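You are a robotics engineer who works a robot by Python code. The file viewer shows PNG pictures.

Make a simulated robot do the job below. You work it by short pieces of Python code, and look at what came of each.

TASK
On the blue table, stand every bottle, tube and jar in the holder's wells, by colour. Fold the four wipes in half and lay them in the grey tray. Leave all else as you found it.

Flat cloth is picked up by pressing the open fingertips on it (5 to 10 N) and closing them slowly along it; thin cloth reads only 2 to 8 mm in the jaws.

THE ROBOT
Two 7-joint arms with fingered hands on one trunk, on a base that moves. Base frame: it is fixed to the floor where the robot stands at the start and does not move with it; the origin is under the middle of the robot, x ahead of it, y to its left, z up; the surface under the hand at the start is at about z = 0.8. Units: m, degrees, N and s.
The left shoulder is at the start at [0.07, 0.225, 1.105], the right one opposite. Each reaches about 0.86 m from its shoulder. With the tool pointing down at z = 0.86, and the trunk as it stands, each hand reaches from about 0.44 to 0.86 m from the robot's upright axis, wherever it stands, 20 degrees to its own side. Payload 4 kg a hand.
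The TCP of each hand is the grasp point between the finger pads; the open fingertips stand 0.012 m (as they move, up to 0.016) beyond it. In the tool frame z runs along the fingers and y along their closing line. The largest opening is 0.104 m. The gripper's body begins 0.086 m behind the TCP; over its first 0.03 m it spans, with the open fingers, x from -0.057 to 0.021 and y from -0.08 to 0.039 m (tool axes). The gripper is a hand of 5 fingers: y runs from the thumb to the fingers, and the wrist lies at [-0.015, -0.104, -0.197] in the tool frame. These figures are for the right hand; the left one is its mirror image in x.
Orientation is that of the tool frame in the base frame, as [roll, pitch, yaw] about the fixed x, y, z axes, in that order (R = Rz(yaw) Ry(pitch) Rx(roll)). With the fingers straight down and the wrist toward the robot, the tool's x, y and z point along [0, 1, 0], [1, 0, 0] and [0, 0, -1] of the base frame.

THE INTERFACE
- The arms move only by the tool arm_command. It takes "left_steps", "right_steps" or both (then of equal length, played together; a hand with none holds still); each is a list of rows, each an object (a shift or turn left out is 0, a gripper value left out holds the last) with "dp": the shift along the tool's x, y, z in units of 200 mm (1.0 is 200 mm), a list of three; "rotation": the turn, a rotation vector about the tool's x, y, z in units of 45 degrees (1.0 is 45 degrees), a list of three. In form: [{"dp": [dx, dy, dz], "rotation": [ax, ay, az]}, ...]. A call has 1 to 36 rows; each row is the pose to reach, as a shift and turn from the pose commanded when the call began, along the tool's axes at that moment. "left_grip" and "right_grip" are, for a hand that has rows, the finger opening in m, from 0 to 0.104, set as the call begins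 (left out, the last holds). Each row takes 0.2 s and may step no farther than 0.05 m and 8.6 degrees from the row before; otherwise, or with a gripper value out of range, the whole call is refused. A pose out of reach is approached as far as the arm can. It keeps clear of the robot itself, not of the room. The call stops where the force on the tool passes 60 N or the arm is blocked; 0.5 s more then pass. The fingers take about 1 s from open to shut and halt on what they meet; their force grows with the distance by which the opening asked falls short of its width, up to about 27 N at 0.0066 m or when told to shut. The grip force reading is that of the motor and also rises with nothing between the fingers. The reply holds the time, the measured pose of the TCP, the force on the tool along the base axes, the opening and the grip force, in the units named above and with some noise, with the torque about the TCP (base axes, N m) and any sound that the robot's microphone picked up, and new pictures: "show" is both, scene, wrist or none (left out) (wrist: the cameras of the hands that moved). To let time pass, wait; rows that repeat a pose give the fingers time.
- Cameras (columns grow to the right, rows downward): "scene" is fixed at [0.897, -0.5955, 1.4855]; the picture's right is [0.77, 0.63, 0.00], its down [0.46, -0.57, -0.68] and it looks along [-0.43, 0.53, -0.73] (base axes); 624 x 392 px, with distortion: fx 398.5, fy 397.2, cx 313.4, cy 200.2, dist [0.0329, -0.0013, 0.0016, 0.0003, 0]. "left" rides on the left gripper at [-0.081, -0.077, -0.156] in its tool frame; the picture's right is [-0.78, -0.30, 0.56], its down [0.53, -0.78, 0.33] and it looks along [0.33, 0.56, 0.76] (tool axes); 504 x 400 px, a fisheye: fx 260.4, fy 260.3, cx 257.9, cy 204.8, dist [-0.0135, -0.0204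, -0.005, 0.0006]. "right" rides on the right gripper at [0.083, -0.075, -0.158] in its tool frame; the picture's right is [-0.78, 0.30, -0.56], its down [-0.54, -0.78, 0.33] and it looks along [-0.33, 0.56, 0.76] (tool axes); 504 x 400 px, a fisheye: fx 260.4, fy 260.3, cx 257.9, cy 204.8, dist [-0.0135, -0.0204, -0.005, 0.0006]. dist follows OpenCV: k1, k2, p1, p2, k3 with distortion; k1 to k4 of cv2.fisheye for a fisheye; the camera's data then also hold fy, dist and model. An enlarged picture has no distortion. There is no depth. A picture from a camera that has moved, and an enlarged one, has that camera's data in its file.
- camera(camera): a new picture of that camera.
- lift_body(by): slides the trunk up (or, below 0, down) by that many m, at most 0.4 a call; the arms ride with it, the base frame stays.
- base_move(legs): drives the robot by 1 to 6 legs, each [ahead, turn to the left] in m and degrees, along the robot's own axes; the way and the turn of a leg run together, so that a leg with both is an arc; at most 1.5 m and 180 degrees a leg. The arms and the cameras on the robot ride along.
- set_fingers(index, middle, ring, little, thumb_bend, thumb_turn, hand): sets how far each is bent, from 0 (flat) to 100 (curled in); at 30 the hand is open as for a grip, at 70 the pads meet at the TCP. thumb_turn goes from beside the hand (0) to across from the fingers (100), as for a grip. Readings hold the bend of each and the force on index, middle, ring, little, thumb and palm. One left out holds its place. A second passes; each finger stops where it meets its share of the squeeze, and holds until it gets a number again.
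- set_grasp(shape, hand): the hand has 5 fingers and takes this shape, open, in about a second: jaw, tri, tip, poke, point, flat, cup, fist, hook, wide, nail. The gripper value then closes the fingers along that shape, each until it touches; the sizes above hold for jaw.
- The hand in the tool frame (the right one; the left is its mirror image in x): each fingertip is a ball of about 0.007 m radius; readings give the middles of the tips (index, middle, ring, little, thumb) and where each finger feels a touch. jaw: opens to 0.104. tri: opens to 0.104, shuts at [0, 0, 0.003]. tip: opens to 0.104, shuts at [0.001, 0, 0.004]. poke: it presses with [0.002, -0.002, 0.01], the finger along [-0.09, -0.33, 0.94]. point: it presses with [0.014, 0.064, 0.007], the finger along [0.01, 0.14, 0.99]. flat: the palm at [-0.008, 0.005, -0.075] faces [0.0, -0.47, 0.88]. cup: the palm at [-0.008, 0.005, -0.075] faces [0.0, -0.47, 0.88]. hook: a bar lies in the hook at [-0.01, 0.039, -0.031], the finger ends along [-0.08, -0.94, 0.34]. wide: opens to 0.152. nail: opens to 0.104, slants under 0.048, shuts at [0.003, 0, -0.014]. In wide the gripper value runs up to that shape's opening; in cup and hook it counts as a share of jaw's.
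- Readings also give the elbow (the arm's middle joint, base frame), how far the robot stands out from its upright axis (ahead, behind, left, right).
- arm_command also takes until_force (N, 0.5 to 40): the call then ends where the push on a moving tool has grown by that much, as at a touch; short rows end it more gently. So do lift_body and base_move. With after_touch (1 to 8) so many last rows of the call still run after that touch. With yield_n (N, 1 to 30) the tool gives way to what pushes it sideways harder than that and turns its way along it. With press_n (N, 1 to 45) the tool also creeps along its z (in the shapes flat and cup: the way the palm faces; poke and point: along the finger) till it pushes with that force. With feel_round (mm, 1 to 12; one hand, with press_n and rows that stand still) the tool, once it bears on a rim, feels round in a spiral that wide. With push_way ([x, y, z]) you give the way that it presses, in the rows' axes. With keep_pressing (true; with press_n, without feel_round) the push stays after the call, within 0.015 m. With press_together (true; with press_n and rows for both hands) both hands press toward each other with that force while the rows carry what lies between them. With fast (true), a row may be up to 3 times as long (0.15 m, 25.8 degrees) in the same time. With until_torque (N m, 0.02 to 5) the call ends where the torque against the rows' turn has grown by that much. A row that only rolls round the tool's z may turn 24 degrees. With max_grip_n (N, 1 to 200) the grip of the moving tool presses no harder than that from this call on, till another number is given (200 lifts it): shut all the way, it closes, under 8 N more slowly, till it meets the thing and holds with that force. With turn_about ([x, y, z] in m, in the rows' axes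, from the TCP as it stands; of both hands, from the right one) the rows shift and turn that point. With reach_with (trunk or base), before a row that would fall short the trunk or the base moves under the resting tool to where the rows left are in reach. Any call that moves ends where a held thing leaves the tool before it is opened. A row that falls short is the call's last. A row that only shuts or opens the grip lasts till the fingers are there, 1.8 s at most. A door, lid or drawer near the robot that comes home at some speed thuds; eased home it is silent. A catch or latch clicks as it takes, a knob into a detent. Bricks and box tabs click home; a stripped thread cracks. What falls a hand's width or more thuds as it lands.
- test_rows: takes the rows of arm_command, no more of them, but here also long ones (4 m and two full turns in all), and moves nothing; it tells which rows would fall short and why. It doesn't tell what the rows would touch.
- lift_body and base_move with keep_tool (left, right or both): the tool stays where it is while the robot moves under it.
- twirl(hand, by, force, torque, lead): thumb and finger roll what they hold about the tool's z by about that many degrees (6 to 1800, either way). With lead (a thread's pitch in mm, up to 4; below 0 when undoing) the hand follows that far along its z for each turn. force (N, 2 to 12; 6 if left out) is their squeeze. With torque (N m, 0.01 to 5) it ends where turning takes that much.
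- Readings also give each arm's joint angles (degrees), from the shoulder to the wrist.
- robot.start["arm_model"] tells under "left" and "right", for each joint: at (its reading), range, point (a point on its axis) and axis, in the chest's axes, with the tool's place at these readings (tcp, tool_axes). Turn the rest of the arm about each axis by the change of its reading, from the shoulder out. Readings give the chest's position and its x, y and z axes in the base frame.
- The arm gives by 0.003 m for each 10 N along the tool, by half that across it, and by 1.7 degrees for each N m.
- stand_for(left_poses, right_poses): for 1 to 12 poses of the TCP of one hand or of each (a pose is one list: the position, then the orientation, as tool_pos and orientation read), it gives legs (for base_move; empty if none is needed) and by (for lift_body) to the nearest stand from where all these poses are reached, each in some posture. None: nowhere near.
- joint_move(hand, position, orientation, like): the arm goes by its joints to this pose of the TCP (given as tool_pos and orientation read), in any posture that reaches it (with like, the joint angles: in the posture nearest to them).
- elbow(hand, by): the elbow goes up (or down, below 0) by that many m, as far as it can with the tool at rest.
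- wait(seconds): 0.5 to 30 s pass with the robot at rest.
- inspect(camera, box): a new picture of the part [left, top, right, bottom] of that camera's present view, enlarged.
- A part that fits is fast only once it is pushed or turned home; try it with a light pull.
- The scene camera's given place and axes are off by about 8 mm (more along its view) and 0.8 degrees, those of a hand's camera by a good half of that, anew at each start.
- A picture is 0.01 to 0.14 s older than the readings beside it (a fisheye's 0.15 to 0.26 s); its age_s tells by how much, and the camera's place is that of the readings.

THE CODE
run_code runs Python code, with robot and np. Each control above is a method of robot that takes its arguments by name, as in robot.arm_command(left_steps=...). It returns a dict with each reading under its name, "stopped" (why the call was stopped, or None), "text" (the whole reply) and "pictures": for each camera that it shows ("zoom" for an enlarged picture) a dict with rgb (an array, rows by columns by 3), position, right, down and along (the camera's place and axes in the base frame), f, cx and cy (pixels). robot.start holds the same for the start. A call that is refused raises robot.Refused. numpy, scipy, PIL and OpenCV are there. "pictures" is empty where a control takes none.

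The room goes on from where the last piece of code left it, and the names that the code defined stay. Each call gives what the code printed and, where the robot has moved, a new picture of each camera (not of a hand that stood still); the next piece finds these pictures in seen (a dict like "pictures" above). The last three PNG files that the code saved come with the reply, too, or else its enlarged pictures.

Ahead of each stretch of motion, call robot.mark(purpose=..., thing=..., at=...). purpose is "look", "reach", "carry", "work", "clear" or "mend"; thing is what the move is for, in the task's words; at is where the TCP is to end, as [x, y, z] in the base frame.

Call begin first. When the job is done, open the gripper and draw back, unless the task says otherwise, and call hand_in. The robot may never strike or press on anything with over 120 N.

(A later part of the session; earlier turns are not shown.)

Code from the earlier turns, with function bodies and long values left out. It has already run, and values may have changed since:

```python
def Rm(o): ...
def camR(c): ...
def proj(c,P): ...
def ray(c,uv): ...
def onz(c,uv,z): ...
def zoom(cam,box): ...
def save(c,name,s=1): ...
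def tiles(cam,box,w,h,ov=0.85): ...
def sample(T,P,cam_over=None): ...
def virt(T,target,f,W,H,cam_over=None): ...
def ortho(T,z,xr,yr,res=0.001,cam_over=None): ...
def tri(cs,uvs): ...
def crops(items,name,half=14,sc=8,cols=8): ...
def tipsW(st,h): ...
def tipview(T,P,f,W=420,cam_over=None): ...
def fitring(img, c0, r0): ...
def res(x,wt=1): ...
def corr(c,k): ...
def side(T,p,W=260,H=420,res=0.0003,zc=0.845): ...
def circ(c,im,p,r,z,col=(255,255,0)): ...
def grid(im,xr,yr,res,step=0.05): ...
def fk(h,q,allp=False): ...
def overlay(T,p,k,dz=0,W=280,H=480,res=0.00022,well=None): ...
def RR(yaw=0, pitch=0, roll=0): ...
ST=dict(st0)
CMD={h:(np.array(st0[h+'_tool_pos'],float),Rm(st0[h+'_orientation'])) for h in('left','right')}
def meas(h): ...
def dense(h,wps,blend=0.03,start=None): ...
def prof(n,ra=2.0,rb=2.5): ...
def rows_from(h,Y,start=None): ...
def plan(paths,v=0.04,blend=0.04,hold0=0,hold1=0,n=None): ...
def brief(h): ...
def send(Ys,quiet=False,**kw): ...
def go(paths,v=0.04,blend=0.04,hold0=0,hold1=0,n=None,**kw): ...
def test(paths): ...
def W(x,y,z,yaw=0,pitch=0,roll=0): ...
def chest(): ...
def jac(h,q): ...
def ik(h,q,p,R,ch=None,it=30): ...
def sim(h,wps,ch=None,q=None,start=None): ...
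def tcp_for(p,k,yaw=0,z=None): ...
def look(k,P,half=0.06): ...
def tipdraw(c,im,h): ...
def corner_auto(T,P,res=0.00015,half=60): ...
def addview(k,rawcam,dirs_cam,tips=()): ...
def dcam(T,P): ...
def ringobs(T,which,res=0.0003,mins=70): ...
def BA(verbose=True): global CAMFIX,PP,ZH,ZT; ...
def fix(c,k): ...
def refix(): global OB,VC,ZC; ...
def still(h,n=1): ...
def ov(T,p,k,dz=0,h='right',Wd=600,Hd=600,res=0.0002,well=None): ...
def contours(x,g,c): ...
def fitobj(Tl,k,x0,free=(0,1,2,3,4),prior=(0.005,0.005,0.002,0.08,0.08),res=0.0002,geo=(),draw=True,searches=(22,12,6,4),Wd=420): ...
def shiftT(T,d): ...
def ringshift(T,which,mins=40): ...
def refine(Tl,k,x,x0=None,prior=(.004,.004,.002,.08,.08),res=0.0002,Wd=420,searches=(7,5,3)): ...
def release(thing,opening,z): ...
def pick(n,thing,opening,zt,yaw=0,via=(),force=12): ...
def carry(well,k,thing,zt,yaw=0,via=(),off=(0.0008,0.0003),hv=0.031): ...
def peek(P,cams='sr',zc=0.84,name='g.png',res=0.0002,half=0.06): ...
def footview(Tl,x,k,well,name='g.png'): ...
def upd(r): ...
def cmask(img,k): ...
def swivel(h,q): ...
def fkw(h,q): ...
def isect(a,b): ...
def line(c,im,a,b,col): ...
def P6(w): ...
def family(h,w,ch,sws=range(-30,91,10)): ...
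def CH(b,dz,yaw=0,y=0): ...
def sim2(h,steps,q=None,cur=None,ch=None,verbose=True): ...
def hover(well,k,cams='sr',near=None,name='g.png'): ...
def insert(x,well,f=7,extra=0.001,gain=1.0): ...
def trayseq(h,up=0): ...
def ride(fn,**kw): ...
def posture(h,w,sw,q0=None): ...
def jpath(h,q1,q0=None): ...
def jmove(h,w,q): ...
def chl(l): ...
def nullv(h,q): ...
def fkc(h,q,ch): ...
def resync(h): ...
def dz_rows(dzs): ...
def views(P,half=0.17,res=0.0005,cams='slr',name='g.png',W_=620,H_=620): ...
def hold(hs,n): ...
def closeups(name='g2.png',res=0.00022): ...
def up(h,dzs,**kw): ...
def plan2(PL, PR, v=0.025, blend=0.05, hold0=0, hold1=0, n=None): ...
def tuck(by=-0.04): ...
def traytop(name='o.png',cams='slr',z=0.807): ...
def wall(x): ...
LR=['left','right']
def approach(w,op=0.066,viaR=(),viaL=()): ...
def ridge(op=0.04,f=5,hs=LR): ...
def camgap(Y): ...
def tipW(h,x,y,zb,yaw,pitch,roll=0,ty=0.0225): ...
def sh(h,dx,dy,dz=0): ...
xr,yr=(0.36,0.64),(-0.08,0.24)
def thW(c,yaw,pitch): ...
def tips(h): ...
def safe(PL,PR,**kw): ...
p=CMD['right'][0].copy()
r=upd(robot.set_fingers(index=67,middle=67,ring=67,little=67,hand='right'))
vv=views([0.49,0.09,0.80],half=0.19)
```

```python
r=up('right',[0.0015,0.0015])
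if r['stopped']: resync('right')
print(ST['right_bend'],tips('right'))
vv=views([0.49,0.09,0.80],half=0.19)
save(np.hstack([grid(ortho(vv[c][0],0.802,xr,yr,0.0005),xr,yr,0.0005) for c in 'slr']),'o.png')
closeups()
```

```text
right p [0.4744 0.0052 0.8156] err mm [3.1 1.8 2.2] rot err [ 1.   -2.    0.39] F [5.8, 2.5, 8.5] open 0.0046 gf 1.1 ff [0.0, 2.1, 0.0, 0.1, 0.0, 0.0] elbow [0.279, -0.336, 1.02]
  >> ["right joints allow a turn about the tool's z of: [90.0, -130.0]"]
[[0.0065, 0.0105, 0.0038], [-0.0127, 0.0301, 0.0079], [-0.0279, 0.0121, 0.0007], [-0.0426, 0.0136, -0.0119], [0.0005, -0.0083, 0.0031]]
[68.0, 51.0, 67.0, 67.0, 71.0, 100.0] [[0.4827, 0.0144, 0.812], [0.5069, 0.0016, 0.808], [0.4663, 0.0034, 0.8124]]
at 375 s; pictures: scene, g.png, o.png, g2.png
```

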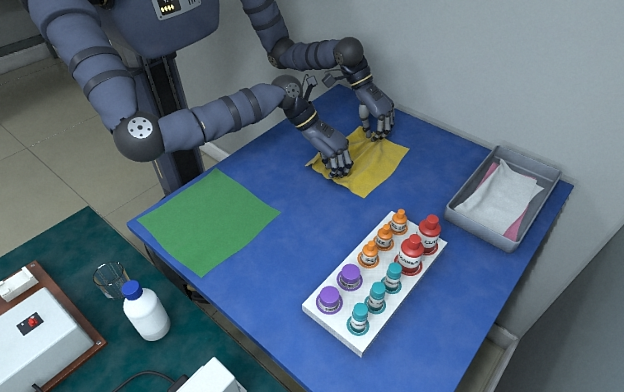

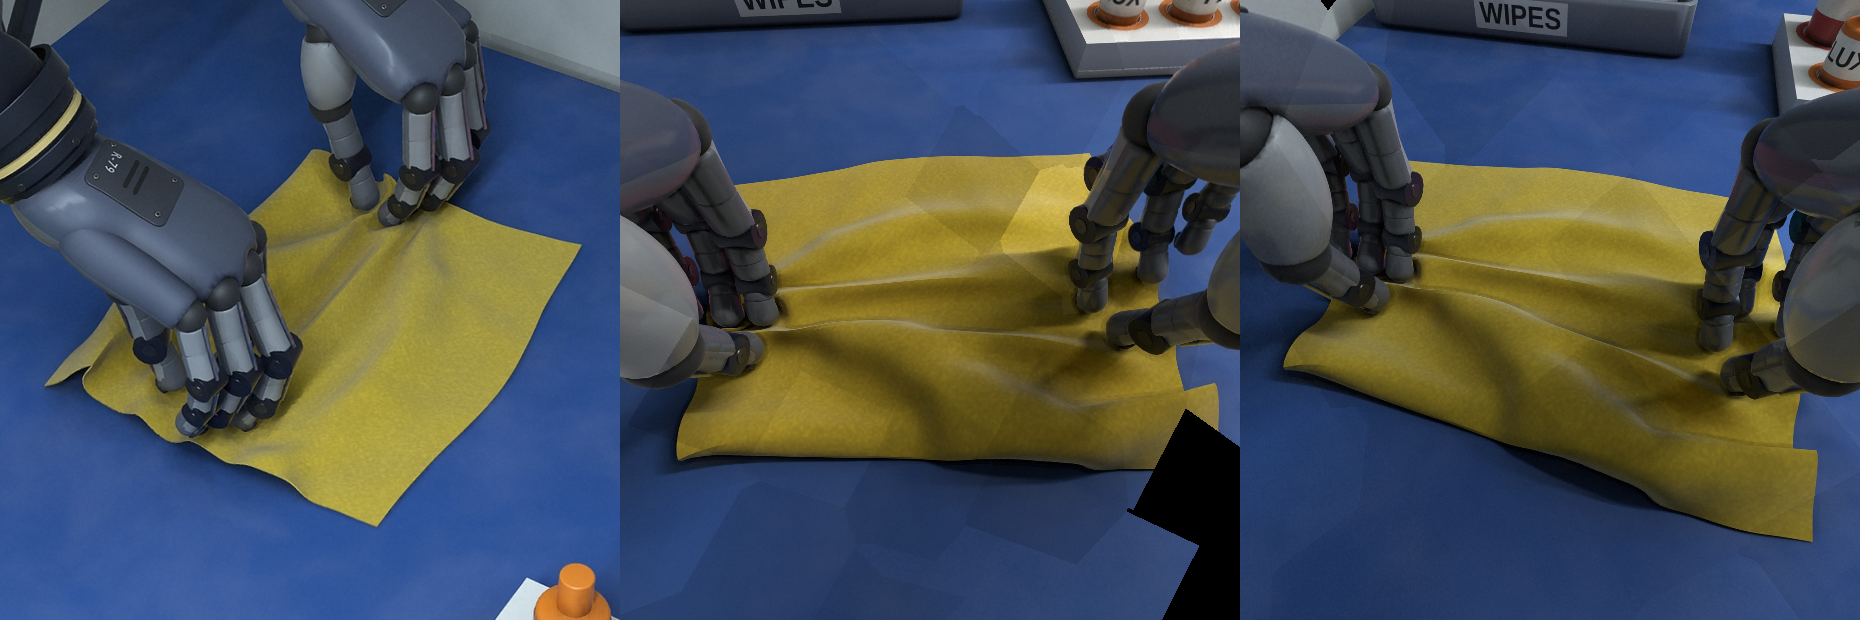

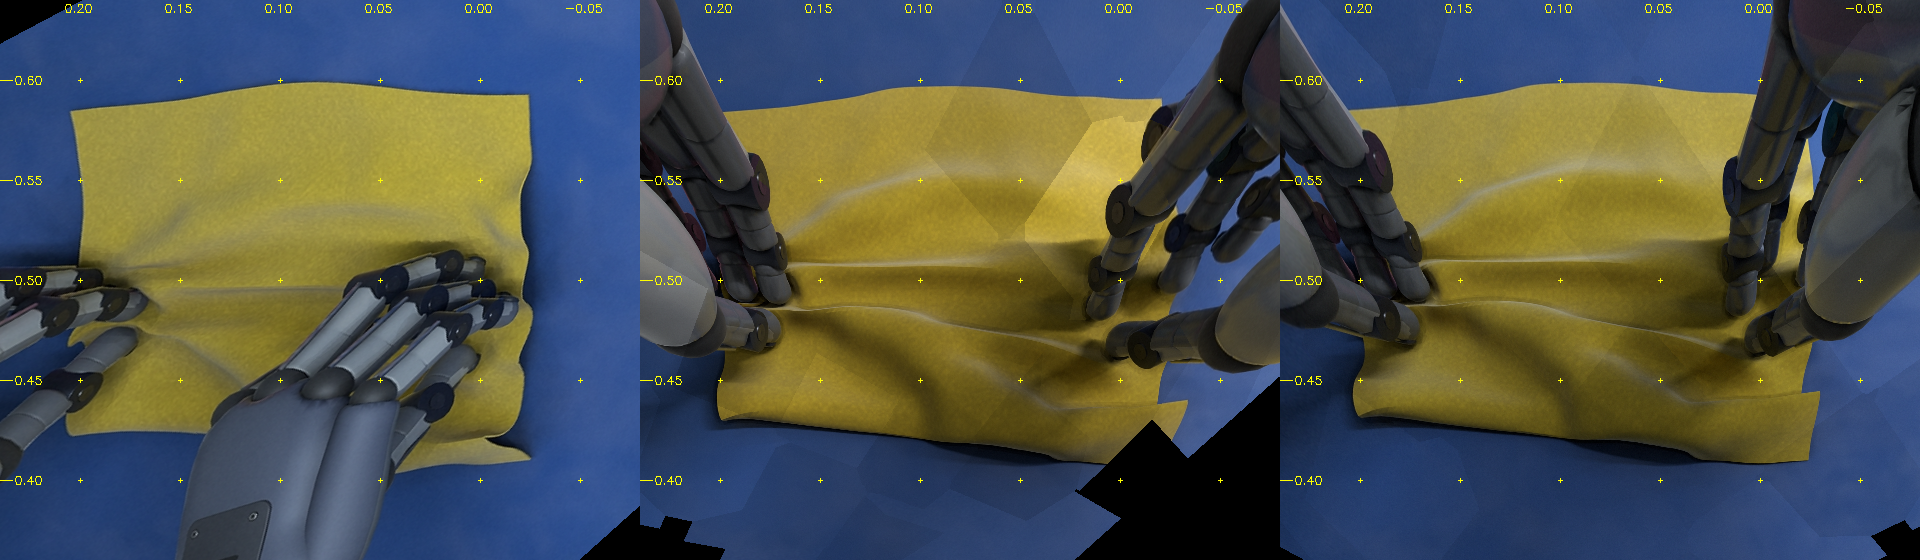

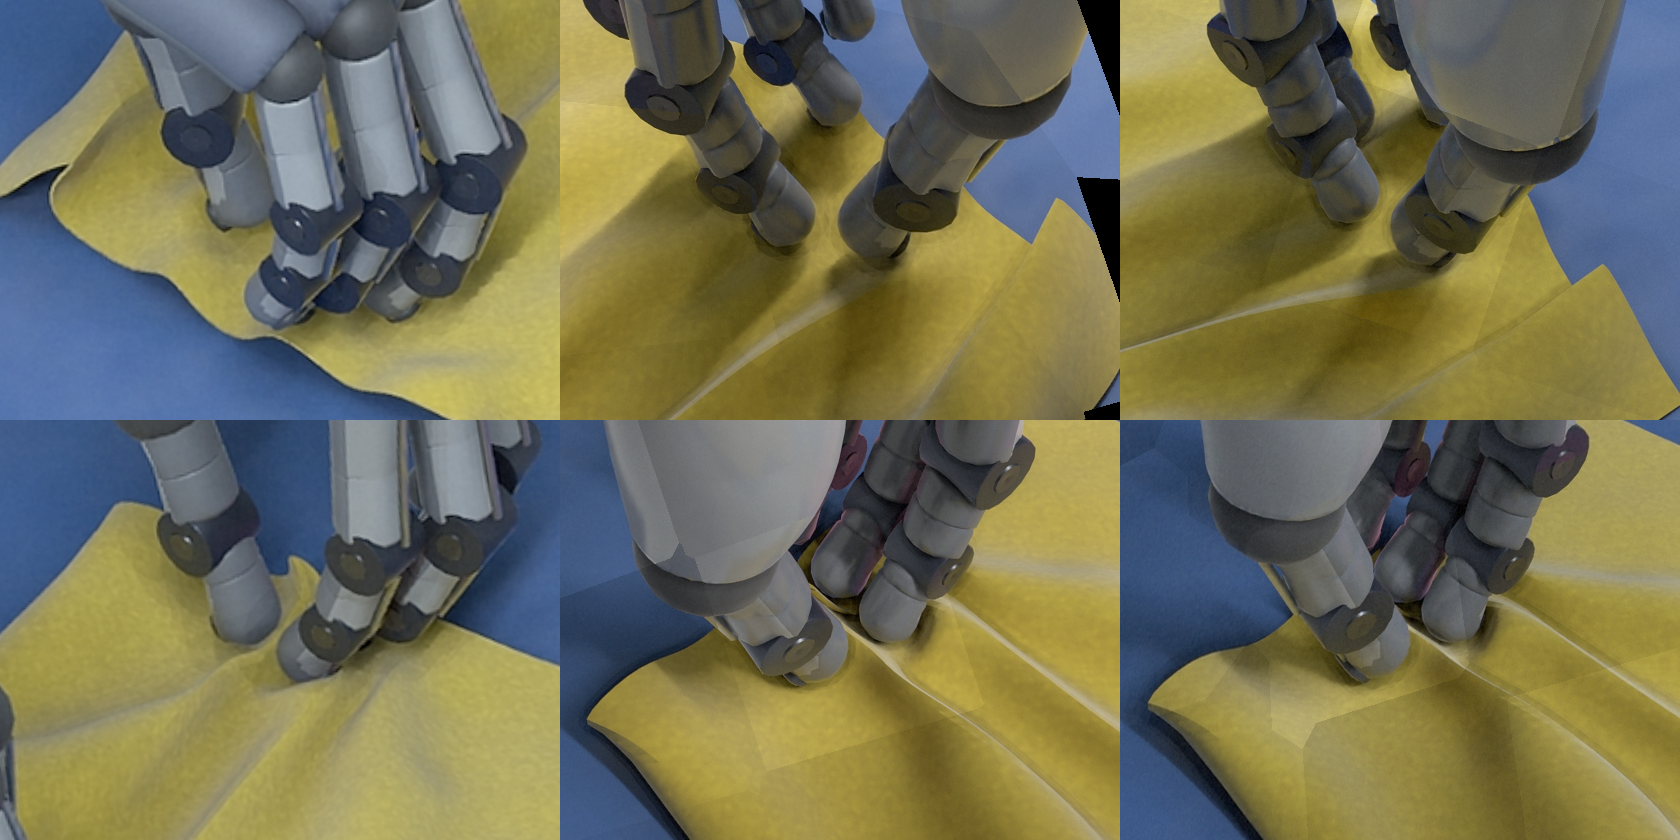

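```python
robot.mark(purpose='mend',thing='yellow wipe',at=[0.471,0.003,0.8124])
r=upd(robot.set_fingers(index=48,middle=50,ring=49,little=49,hand='right')); brief('right'); print(r['stopped'],ST['right_bend'],tips('right'))
closeups()
```

```text
right p [0.4732 0.0051 0.8147] err mm [1.9 1.7 1.3] rot err [ 0.91 -1.71  0.39] F [3.7, 2.3, 8.5] open 0.0287 gf 1.0 ff [0.0, 1.5, 0.0, 0.1, 0.0, 0.1] elbow [0.279, -0.335, 1.02]
None [48.0, 50.0, 49.0, 49.0, 72.0, 100.0] [[0.5054, 0.0211, 0.8103], [0.5061, 0.003, 0.8073], [0.4644, 0.0037, 0.8115]]
at 376 s; pictures: scene, right, g2.png
```

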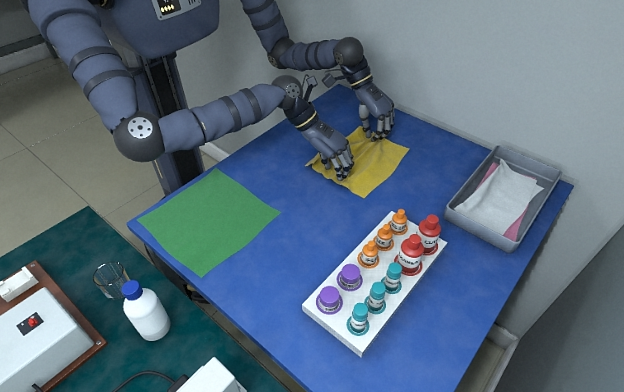

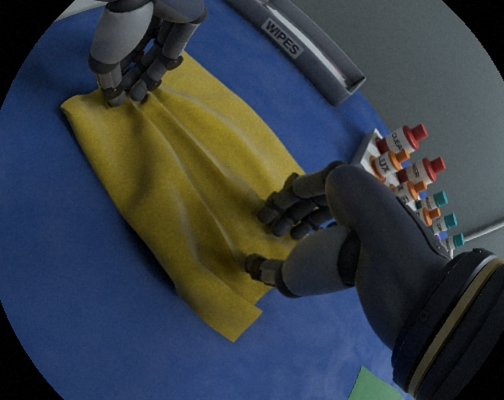

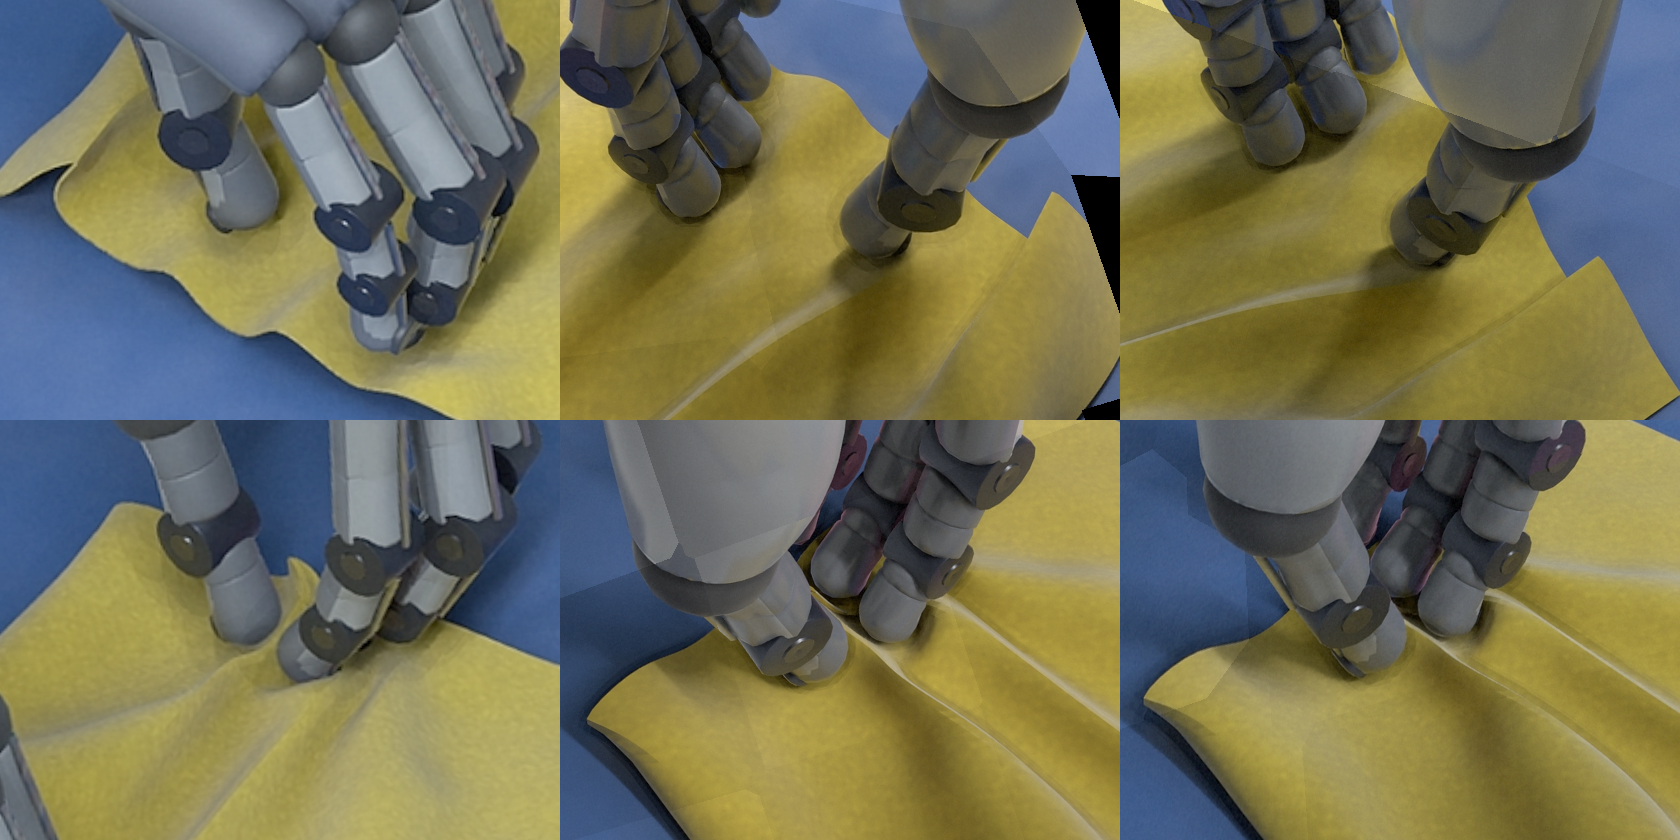

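```python
resync('right')
r=up('right',[0.004,0.005]); resync('right'); print(tips('right'))
if ST['right_contact_force'][2]>2:
    r=up('right',[0.003,0.003]); resync('right'); print(tips('right'))
p=CMD['right'][0].copy()
r=send({'right':np.array([np.r_[0.4718,0.0035,z,0,0,0] for z in (0.8140,0.8124)])}); resync('right'); print(tips('right'),ST['right_bend'])
```

```text
right p [0.4742 0.0047 0.8159] err mm [ 1.  -0.4 -3.8] rot err [ 0.93 -2.12  0.49] F [1.9, 0.7, -0.1] open 0.029 gf 0.1 ff [0.1, 0.0, 0.0, 0.0, 0.0, 0.0] elbow [0.279, -0.336, 1.02]
STOPPED stopped in row 2 (right hand): the held thing left the tool; the commanded pose is now the measured one
  >> ["right joints allow a turn about the tool's z of: [90.0, -130.0]", 'stopped in row 2 (right hand): the held thing left the tool; the commanded pose is now the measured one']
[[0.0062, 0.0354, 0.0047], [-0.0112, 0.026, 0.0084], [-0.0272, 0.0349, 0.0004], [-0.0429, 0.0372, -0.0119], [0.0011, -0.0089, 0.0031]]
[[0.5064, 0.0207, 0.8117], [0.5024, 0.0014, 0.8078], [0.4654, 0.0033, 0.8127]]
right p [0.472  0.0043 0.8128] err mm [0.2 0.8 0.4] rot err [ 1.   -2.    0.39] F [1.4, -0.2, 0.4] open 0.0287 gf 0.2 ff [0.1, 0.1, 0.0, 0.0, 0.1, 0.0] elbow [0.277, -0.336, 1.018]
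  >> ["right joints allow a turn about the tool's z of: [90.0, -130.0]"]
[[0.5043, 0.0203, 0.8086], [0.5072, 0.003, 0.8089], [0.4636, 0.0034, 0.8096]] [48.0, 50.0, 49.0, 49.0, 72.0, 100.0]
at 377 s; pictures: scene
```

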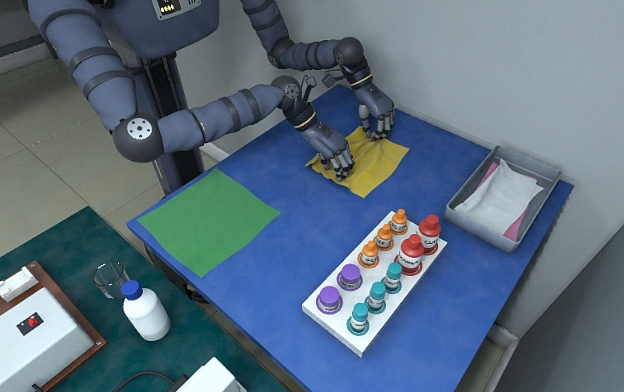

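```python
robot.mark(purpose='work',thing='yellow wipe',at=[0.472,0.004,0.8125])
def fixrot(h,w):
    # rows are relative to the commanded pose: take the measured orientation as the present one
    p,R=meas(h); CMD[h]=(p.copy(),R.copy()); return w
fixrot('right',None); p=CMD['right'][0]
r=go({'right':[W(p[0],p[1],p[2]-0.0002,16.3,-0.6,0)]},n=1); print(tips('right'))
r=upd(robot.set_fingers(index=67,middle=67,ring=67,little=67,hand='right')); brief('right'); print(r['stopped'],ST['right_bend'],tips('right'))
vv=views([0.49,0.09,0.80],half=0.19)
save(np.hstack([grid(ortho(vv[c][0],0.802,xr,yr,0.0005),xr,yr,0.0005) for c in 'slr']),'o.png')
closeups()
```

```text
right p [0.4721 0.0047 0.8128] err mm [0.1 0.4 0.2] rot err [-0.1  -0.03  0.1 ] F [0.8, -0.2, 0.7] open 0.029 gf 0.1 ff [0.0, 0.1, 0.1, 0.1, 0.0, 0.0] elbow [0.279, -0.333, 1.02]
  >> ["right joints allow a turn about the tool's z of: [90.0, -130.0]"]
[[0.5043, 0.0206, 0.8077], [0.5073, 0.0034, 0.8083], [0.4637, 0.0038, 0.8098]]
right p [0.4719 0.005  0.8128] err mm [-0.1  0.7  0.2] rot err [-0.07 -0.12  0.2 ] F [1.8, 2.2, 0.9] open 0.0076 gf 0.1 ff [0.0, 0.0, 0.1, 0.1, 0.0, 0.0] elbow [0.279, -0.333, 1.02]
None [64.0, 67.0, 67.0, 66.0, 71.0, 100.0] [[0.4836, 0.0149, 0.8076], [0.4857, -0.0025, 0.8084], [0.4635, 0.0041, 0.8098]]
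at 379 s; pictures: scene, right, g.png, o.png, g2.png
```

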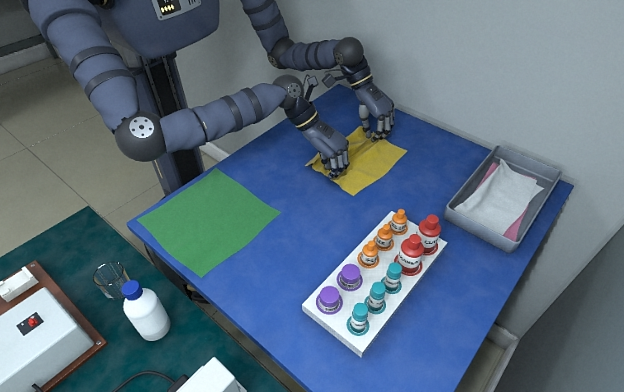

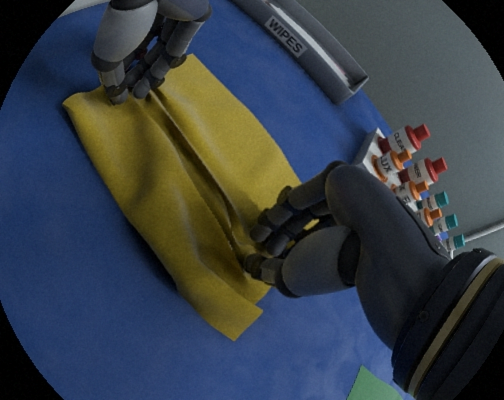

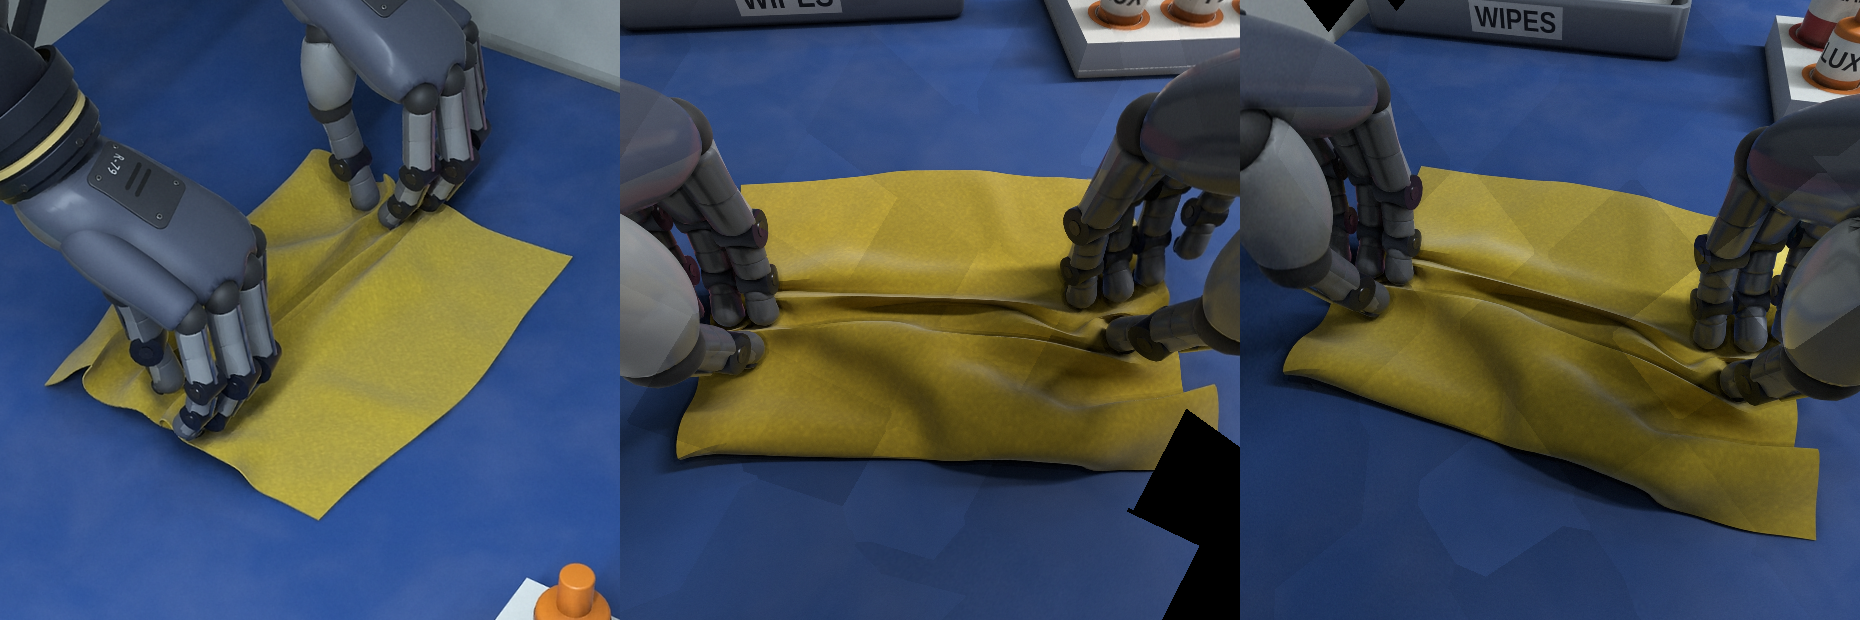

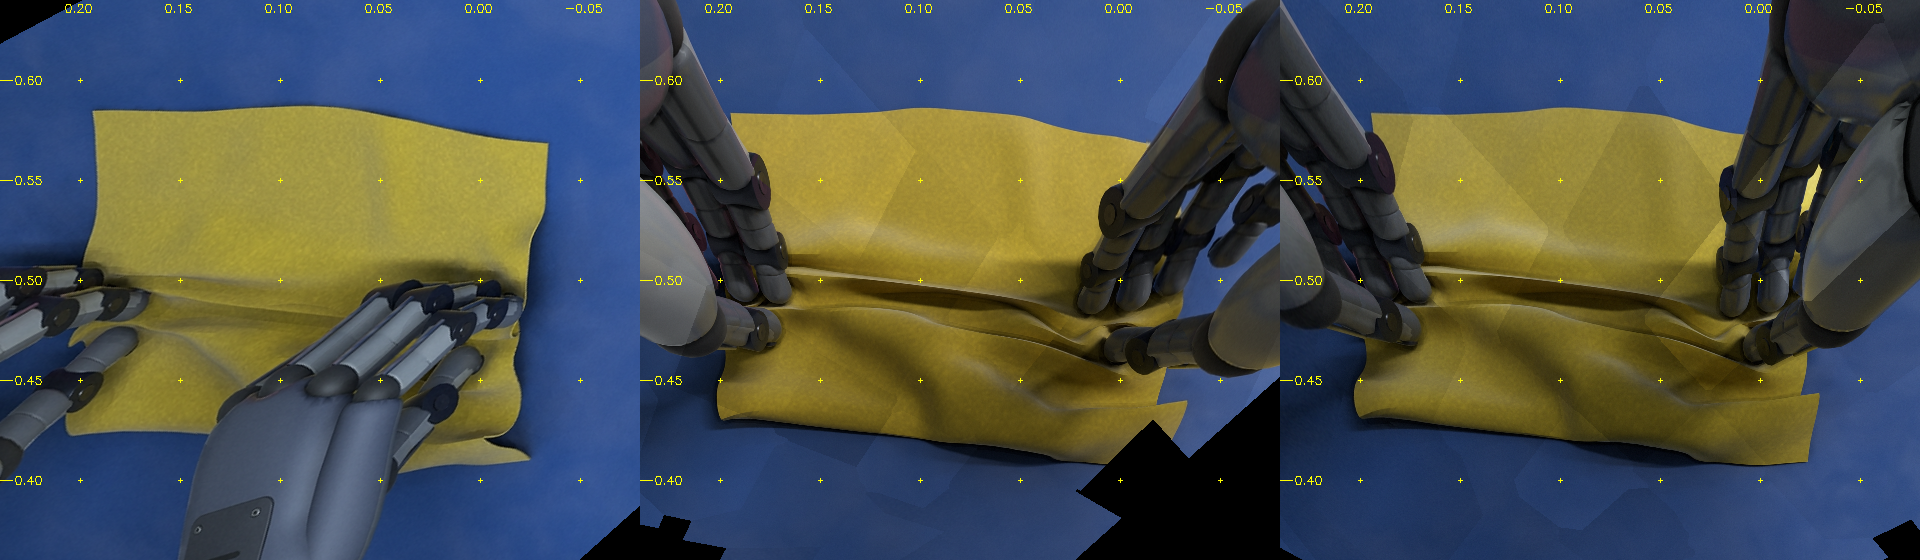

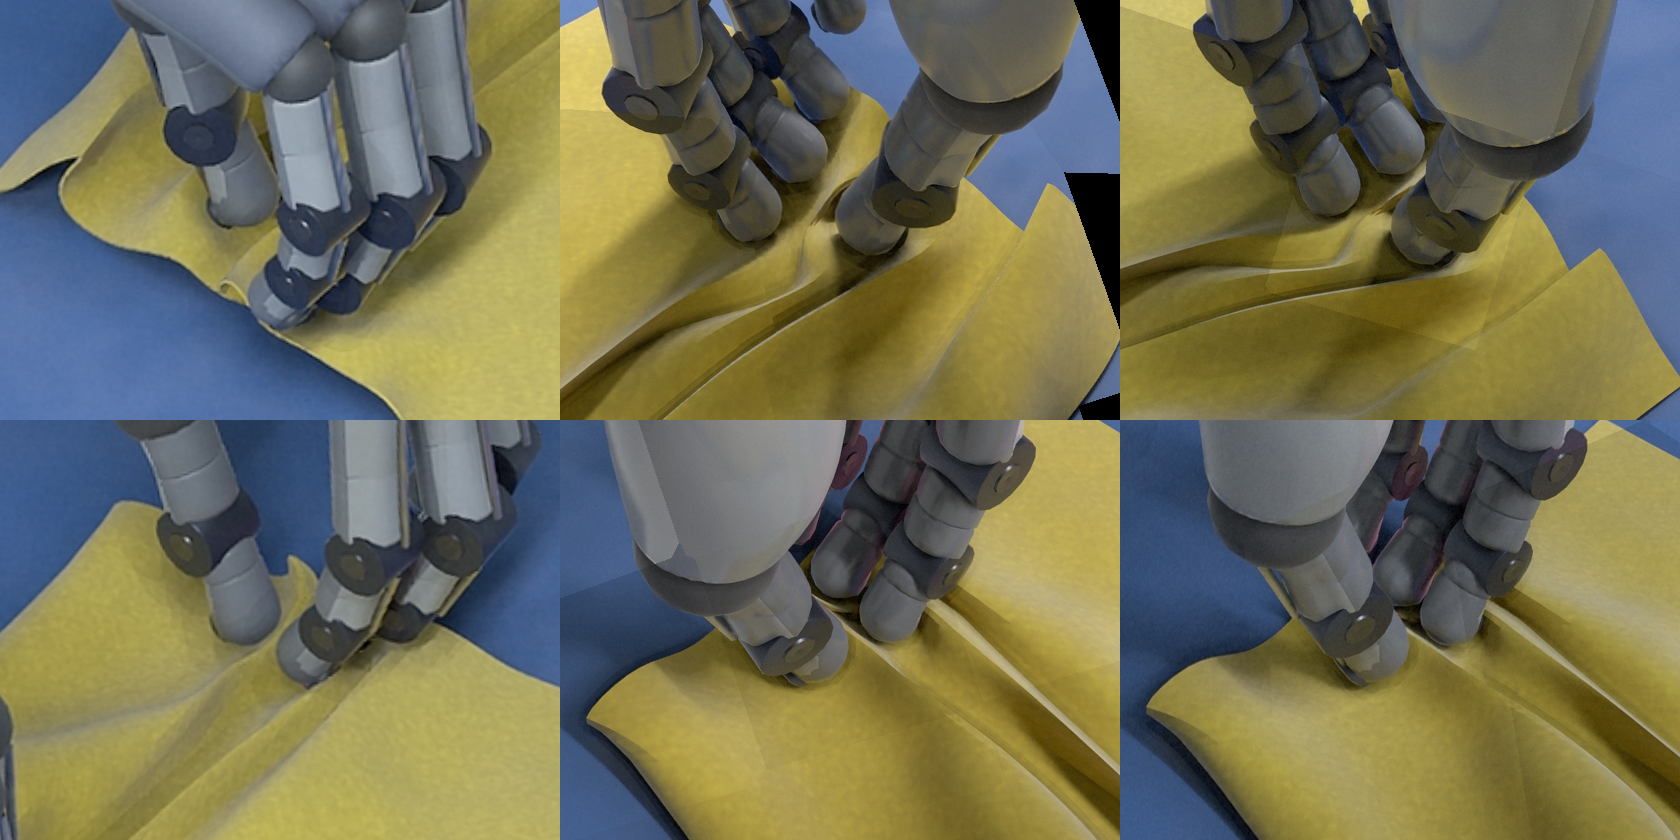

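```python
views([0.474,0.0,0.806],half=0.03,res=0.0001,name='a.png')
views([0.484,0.18,0.806],half=0.03,res=0.0001,name='b.png');
```

```text
at 379 s; pictures: a.png, b.png
```

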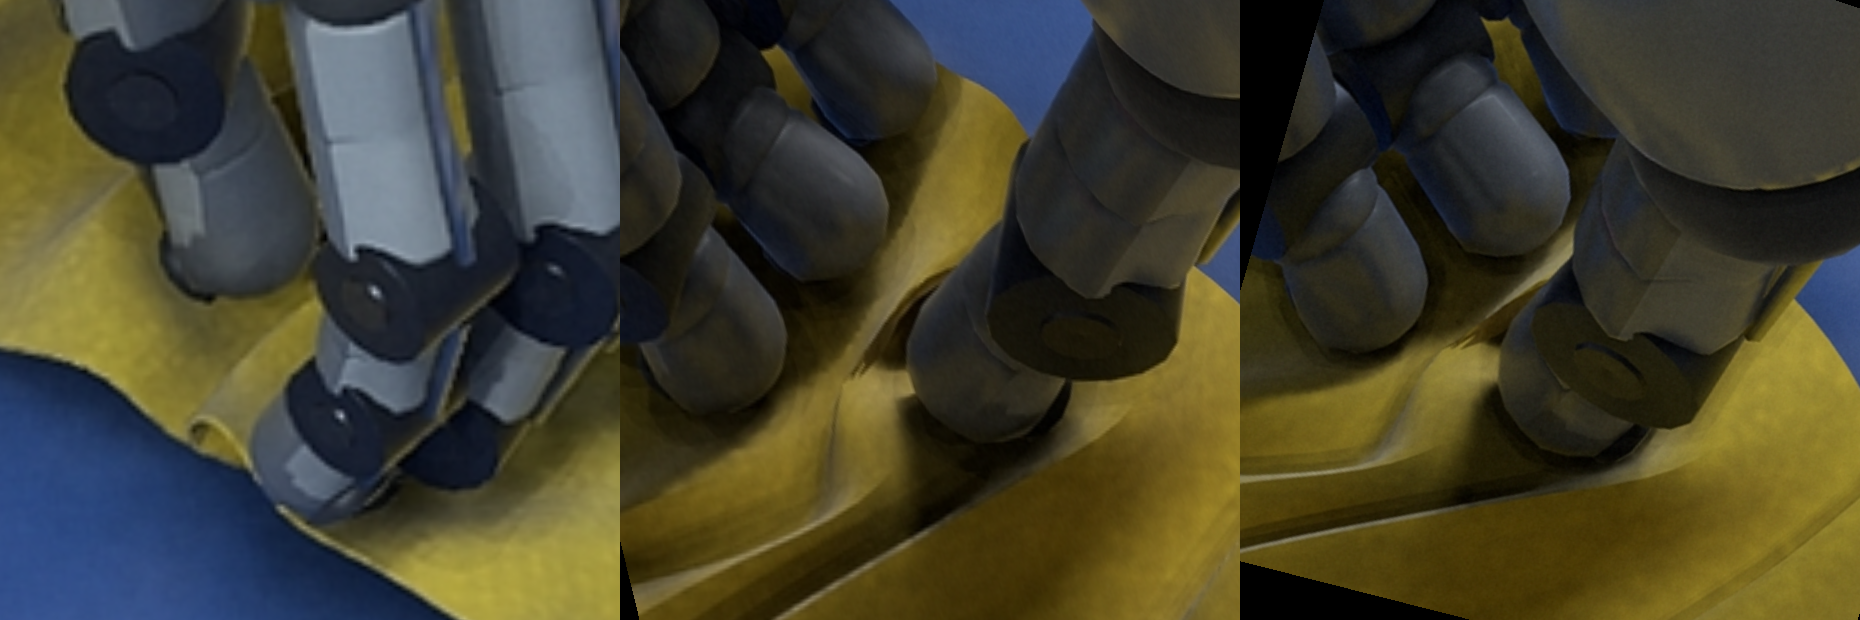

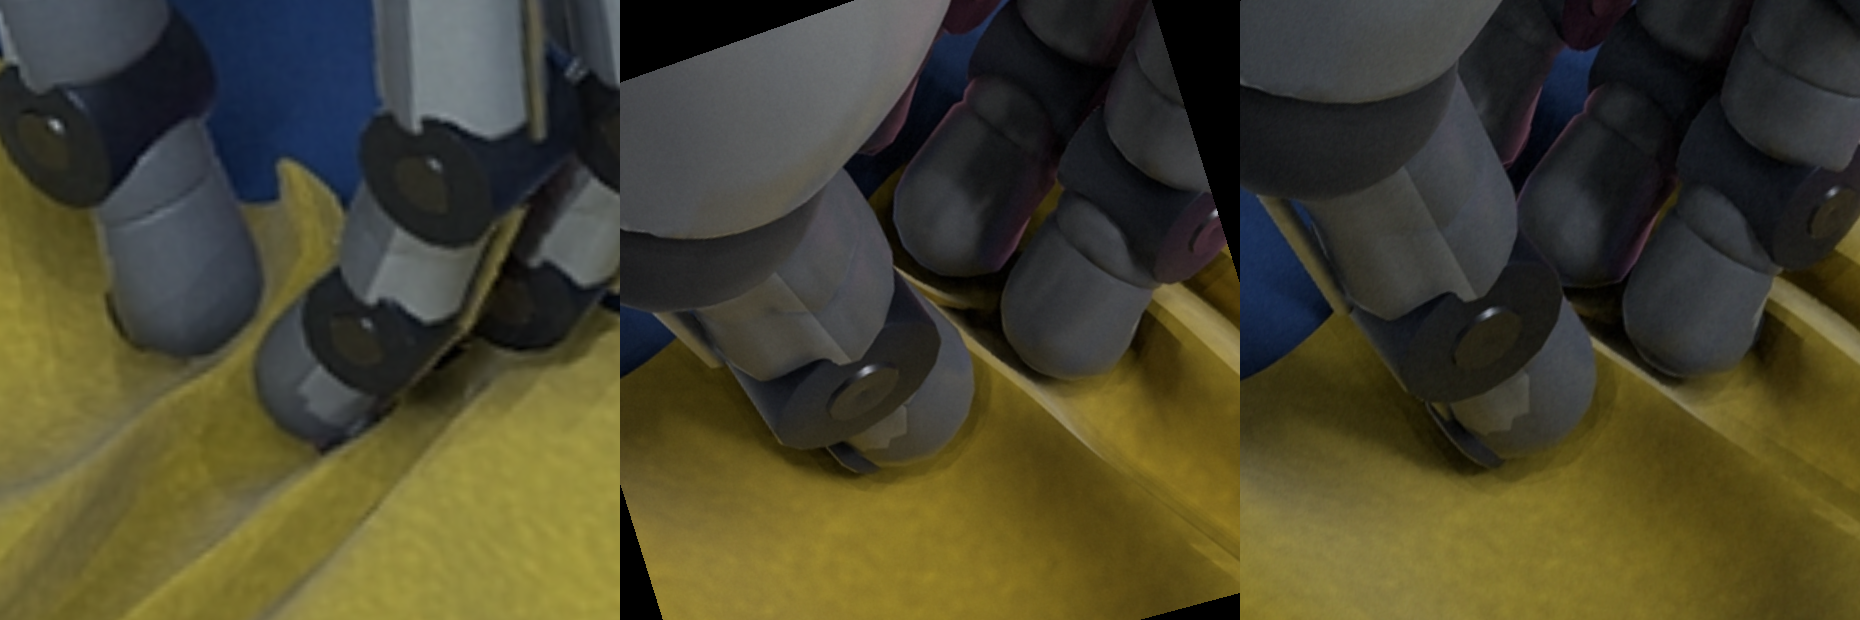

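```python
robot.mark(purpose='work',thing='yellow wipe',at=[0.477,0.09,0.8115])
for h in LR: fixrot(h,None)
r=send(dz_rows([-0.001,-0.0015,-0.0015,-0.0015]),left_grip=0.0,right_grip=0.0,max_grip_n=25)
if r['stopped']:
    for h in LR: fixrot(h,None)
print(ST['left_fingertips'],ST['right_fingertips'],ST['time'])
closeups()
```

```text
left p [0.4823 0.1737 0.8134] err mm [ 0.5 -0.3  2.3] rot err [-0.01 -0.2   0.  ] F [1.1, 1.3, 4.6] open 0.0 gf 24.9 ff [0.0, 0.0, 0.0, 0.0, 0.0, 0.1] elbow [0.094, 0.253, 0.894]
right p [0.4721 0.0039 0.8125] err mm [ 0.2 -1.1  1.2] rot err [ 0.03 -0.1  -0.1 ] F [2.5, 1.6, 1.9] open 0.0 gf 24.2 ff [0.1, 0.0, 0.0, 0.1, 0.0, 0.0] elbow [0.279, -0.333, 1.02]
  >> ["left joints allow a turn about the tool's z of: [200.0, -60.0]", "right joints allow a turn about the tool's z of: [80.0, -130.0]"]
[[-0.005, 0.0035, 0.0037], [0.011, 0.0041, 0.0056], [0.0271, -0.0001, 0.0], [0.0433, 0.003, -0.0121], [0.0016, -0.0068, 0.0025]] [[0.0059, 0.0044, 0.0052], [-0.0113, 0.001, 0.003], [-0.0281, -0.0001, 0.0012], [-0.0418, 0.0023, -0.0118], [-0.0017, 0.0029, 0.0017]] 380.4
at 380 s; pictures: scene, right, left, g2.png
```

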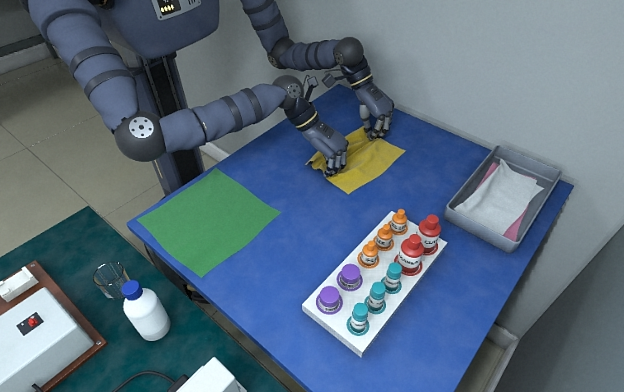

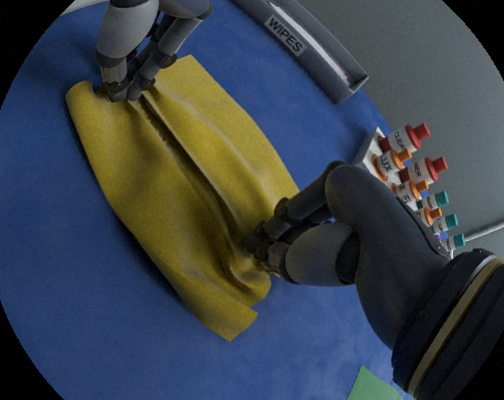

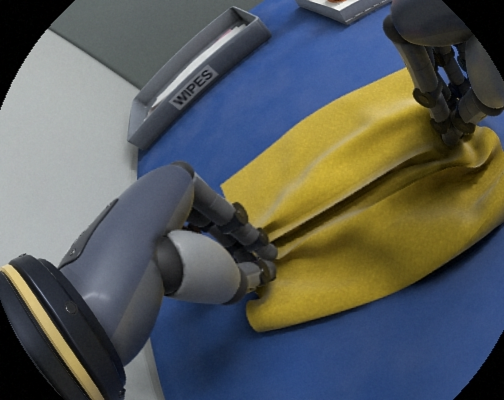

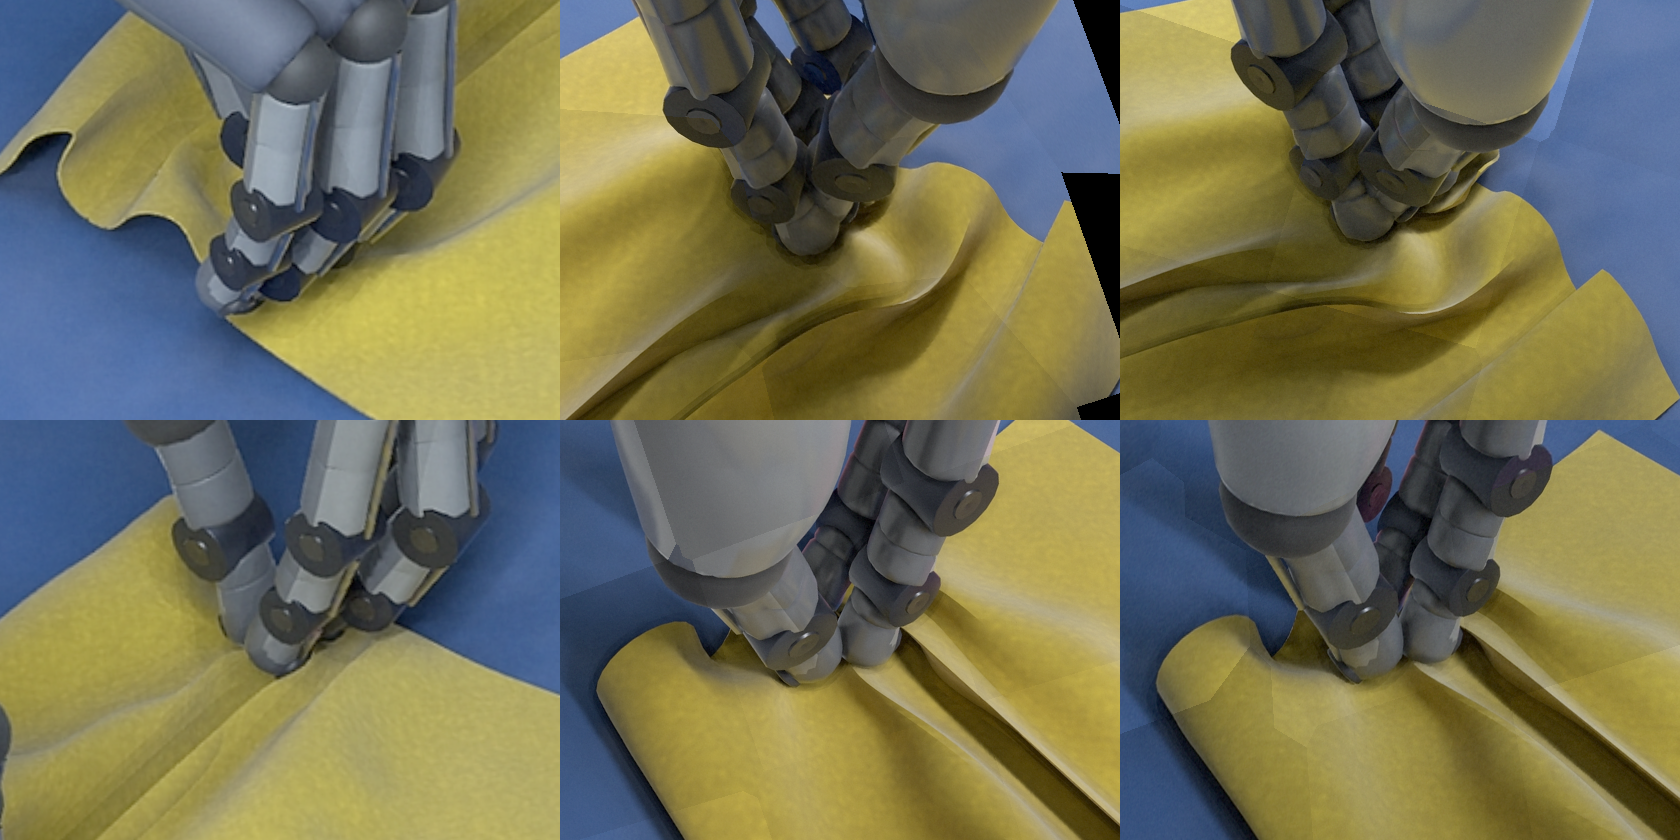

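```python
robot.mark(purpose='carry',thing='yellow wipe',at=[0.477,0.09,0.833])
r=send(dz_rows([0.002,0.005,0.009,0.014,0.019,0.023]))
for h in LR: fixrot(h,None)
print(ST['left_fingertips'],ST['right_fingertips'],ST['time'])
vv=views([0.48,0.09,0.81],half=0.19)
closeups()
```

```text
left p [0.4822 0.1744 0.8339] err mm [ 0.4  0.4 -0.2] rot err [0. 0. 0.] F [0.9, 1.7, -1.0] open 0.0 gf 24.7 ff [0.1, 0.0, 0.0, 0.0, 0.0, 0.1] elbow [0.103, 0.255, 0.897]
right p [0.4725 0.0045 0.8341] err mm [ 0.6 -0.5 -0.2] rot err [0. 0. 0.] F [0.0, 0.9, -1.2] open 0.0 gf 25.4 ff [0.1, 0.0, 0.1, 0.0, 0.0, 0.0] elbow [0.284, -0.335, 1.027]
  >> ["left joints allow a turn about the tool's z of: [200.0, -70.0]", "right joints allow a turn about the tool's z of: [100.0, -140.0]"]
[[-0.0058, 0.0029, 0.0024], [0.0101, 0.0034, 0.0031], [0.0271, -0.0001, 0.0], [0.0433, 0.003, -0.0121], [0.0001, 0.001, 0.0006]] [[0.0021, 0.0084, 0.0051], [-0.0113, 0.001, 0.003], [-0.0281, 0.0034, -0.0003], [-0.0424, 0.0054, -0.012], [-0.0018, 0.0009, 0.0015]] 382.2
at 385 s; pictures: scene, right, left, g.png, g2.png
```

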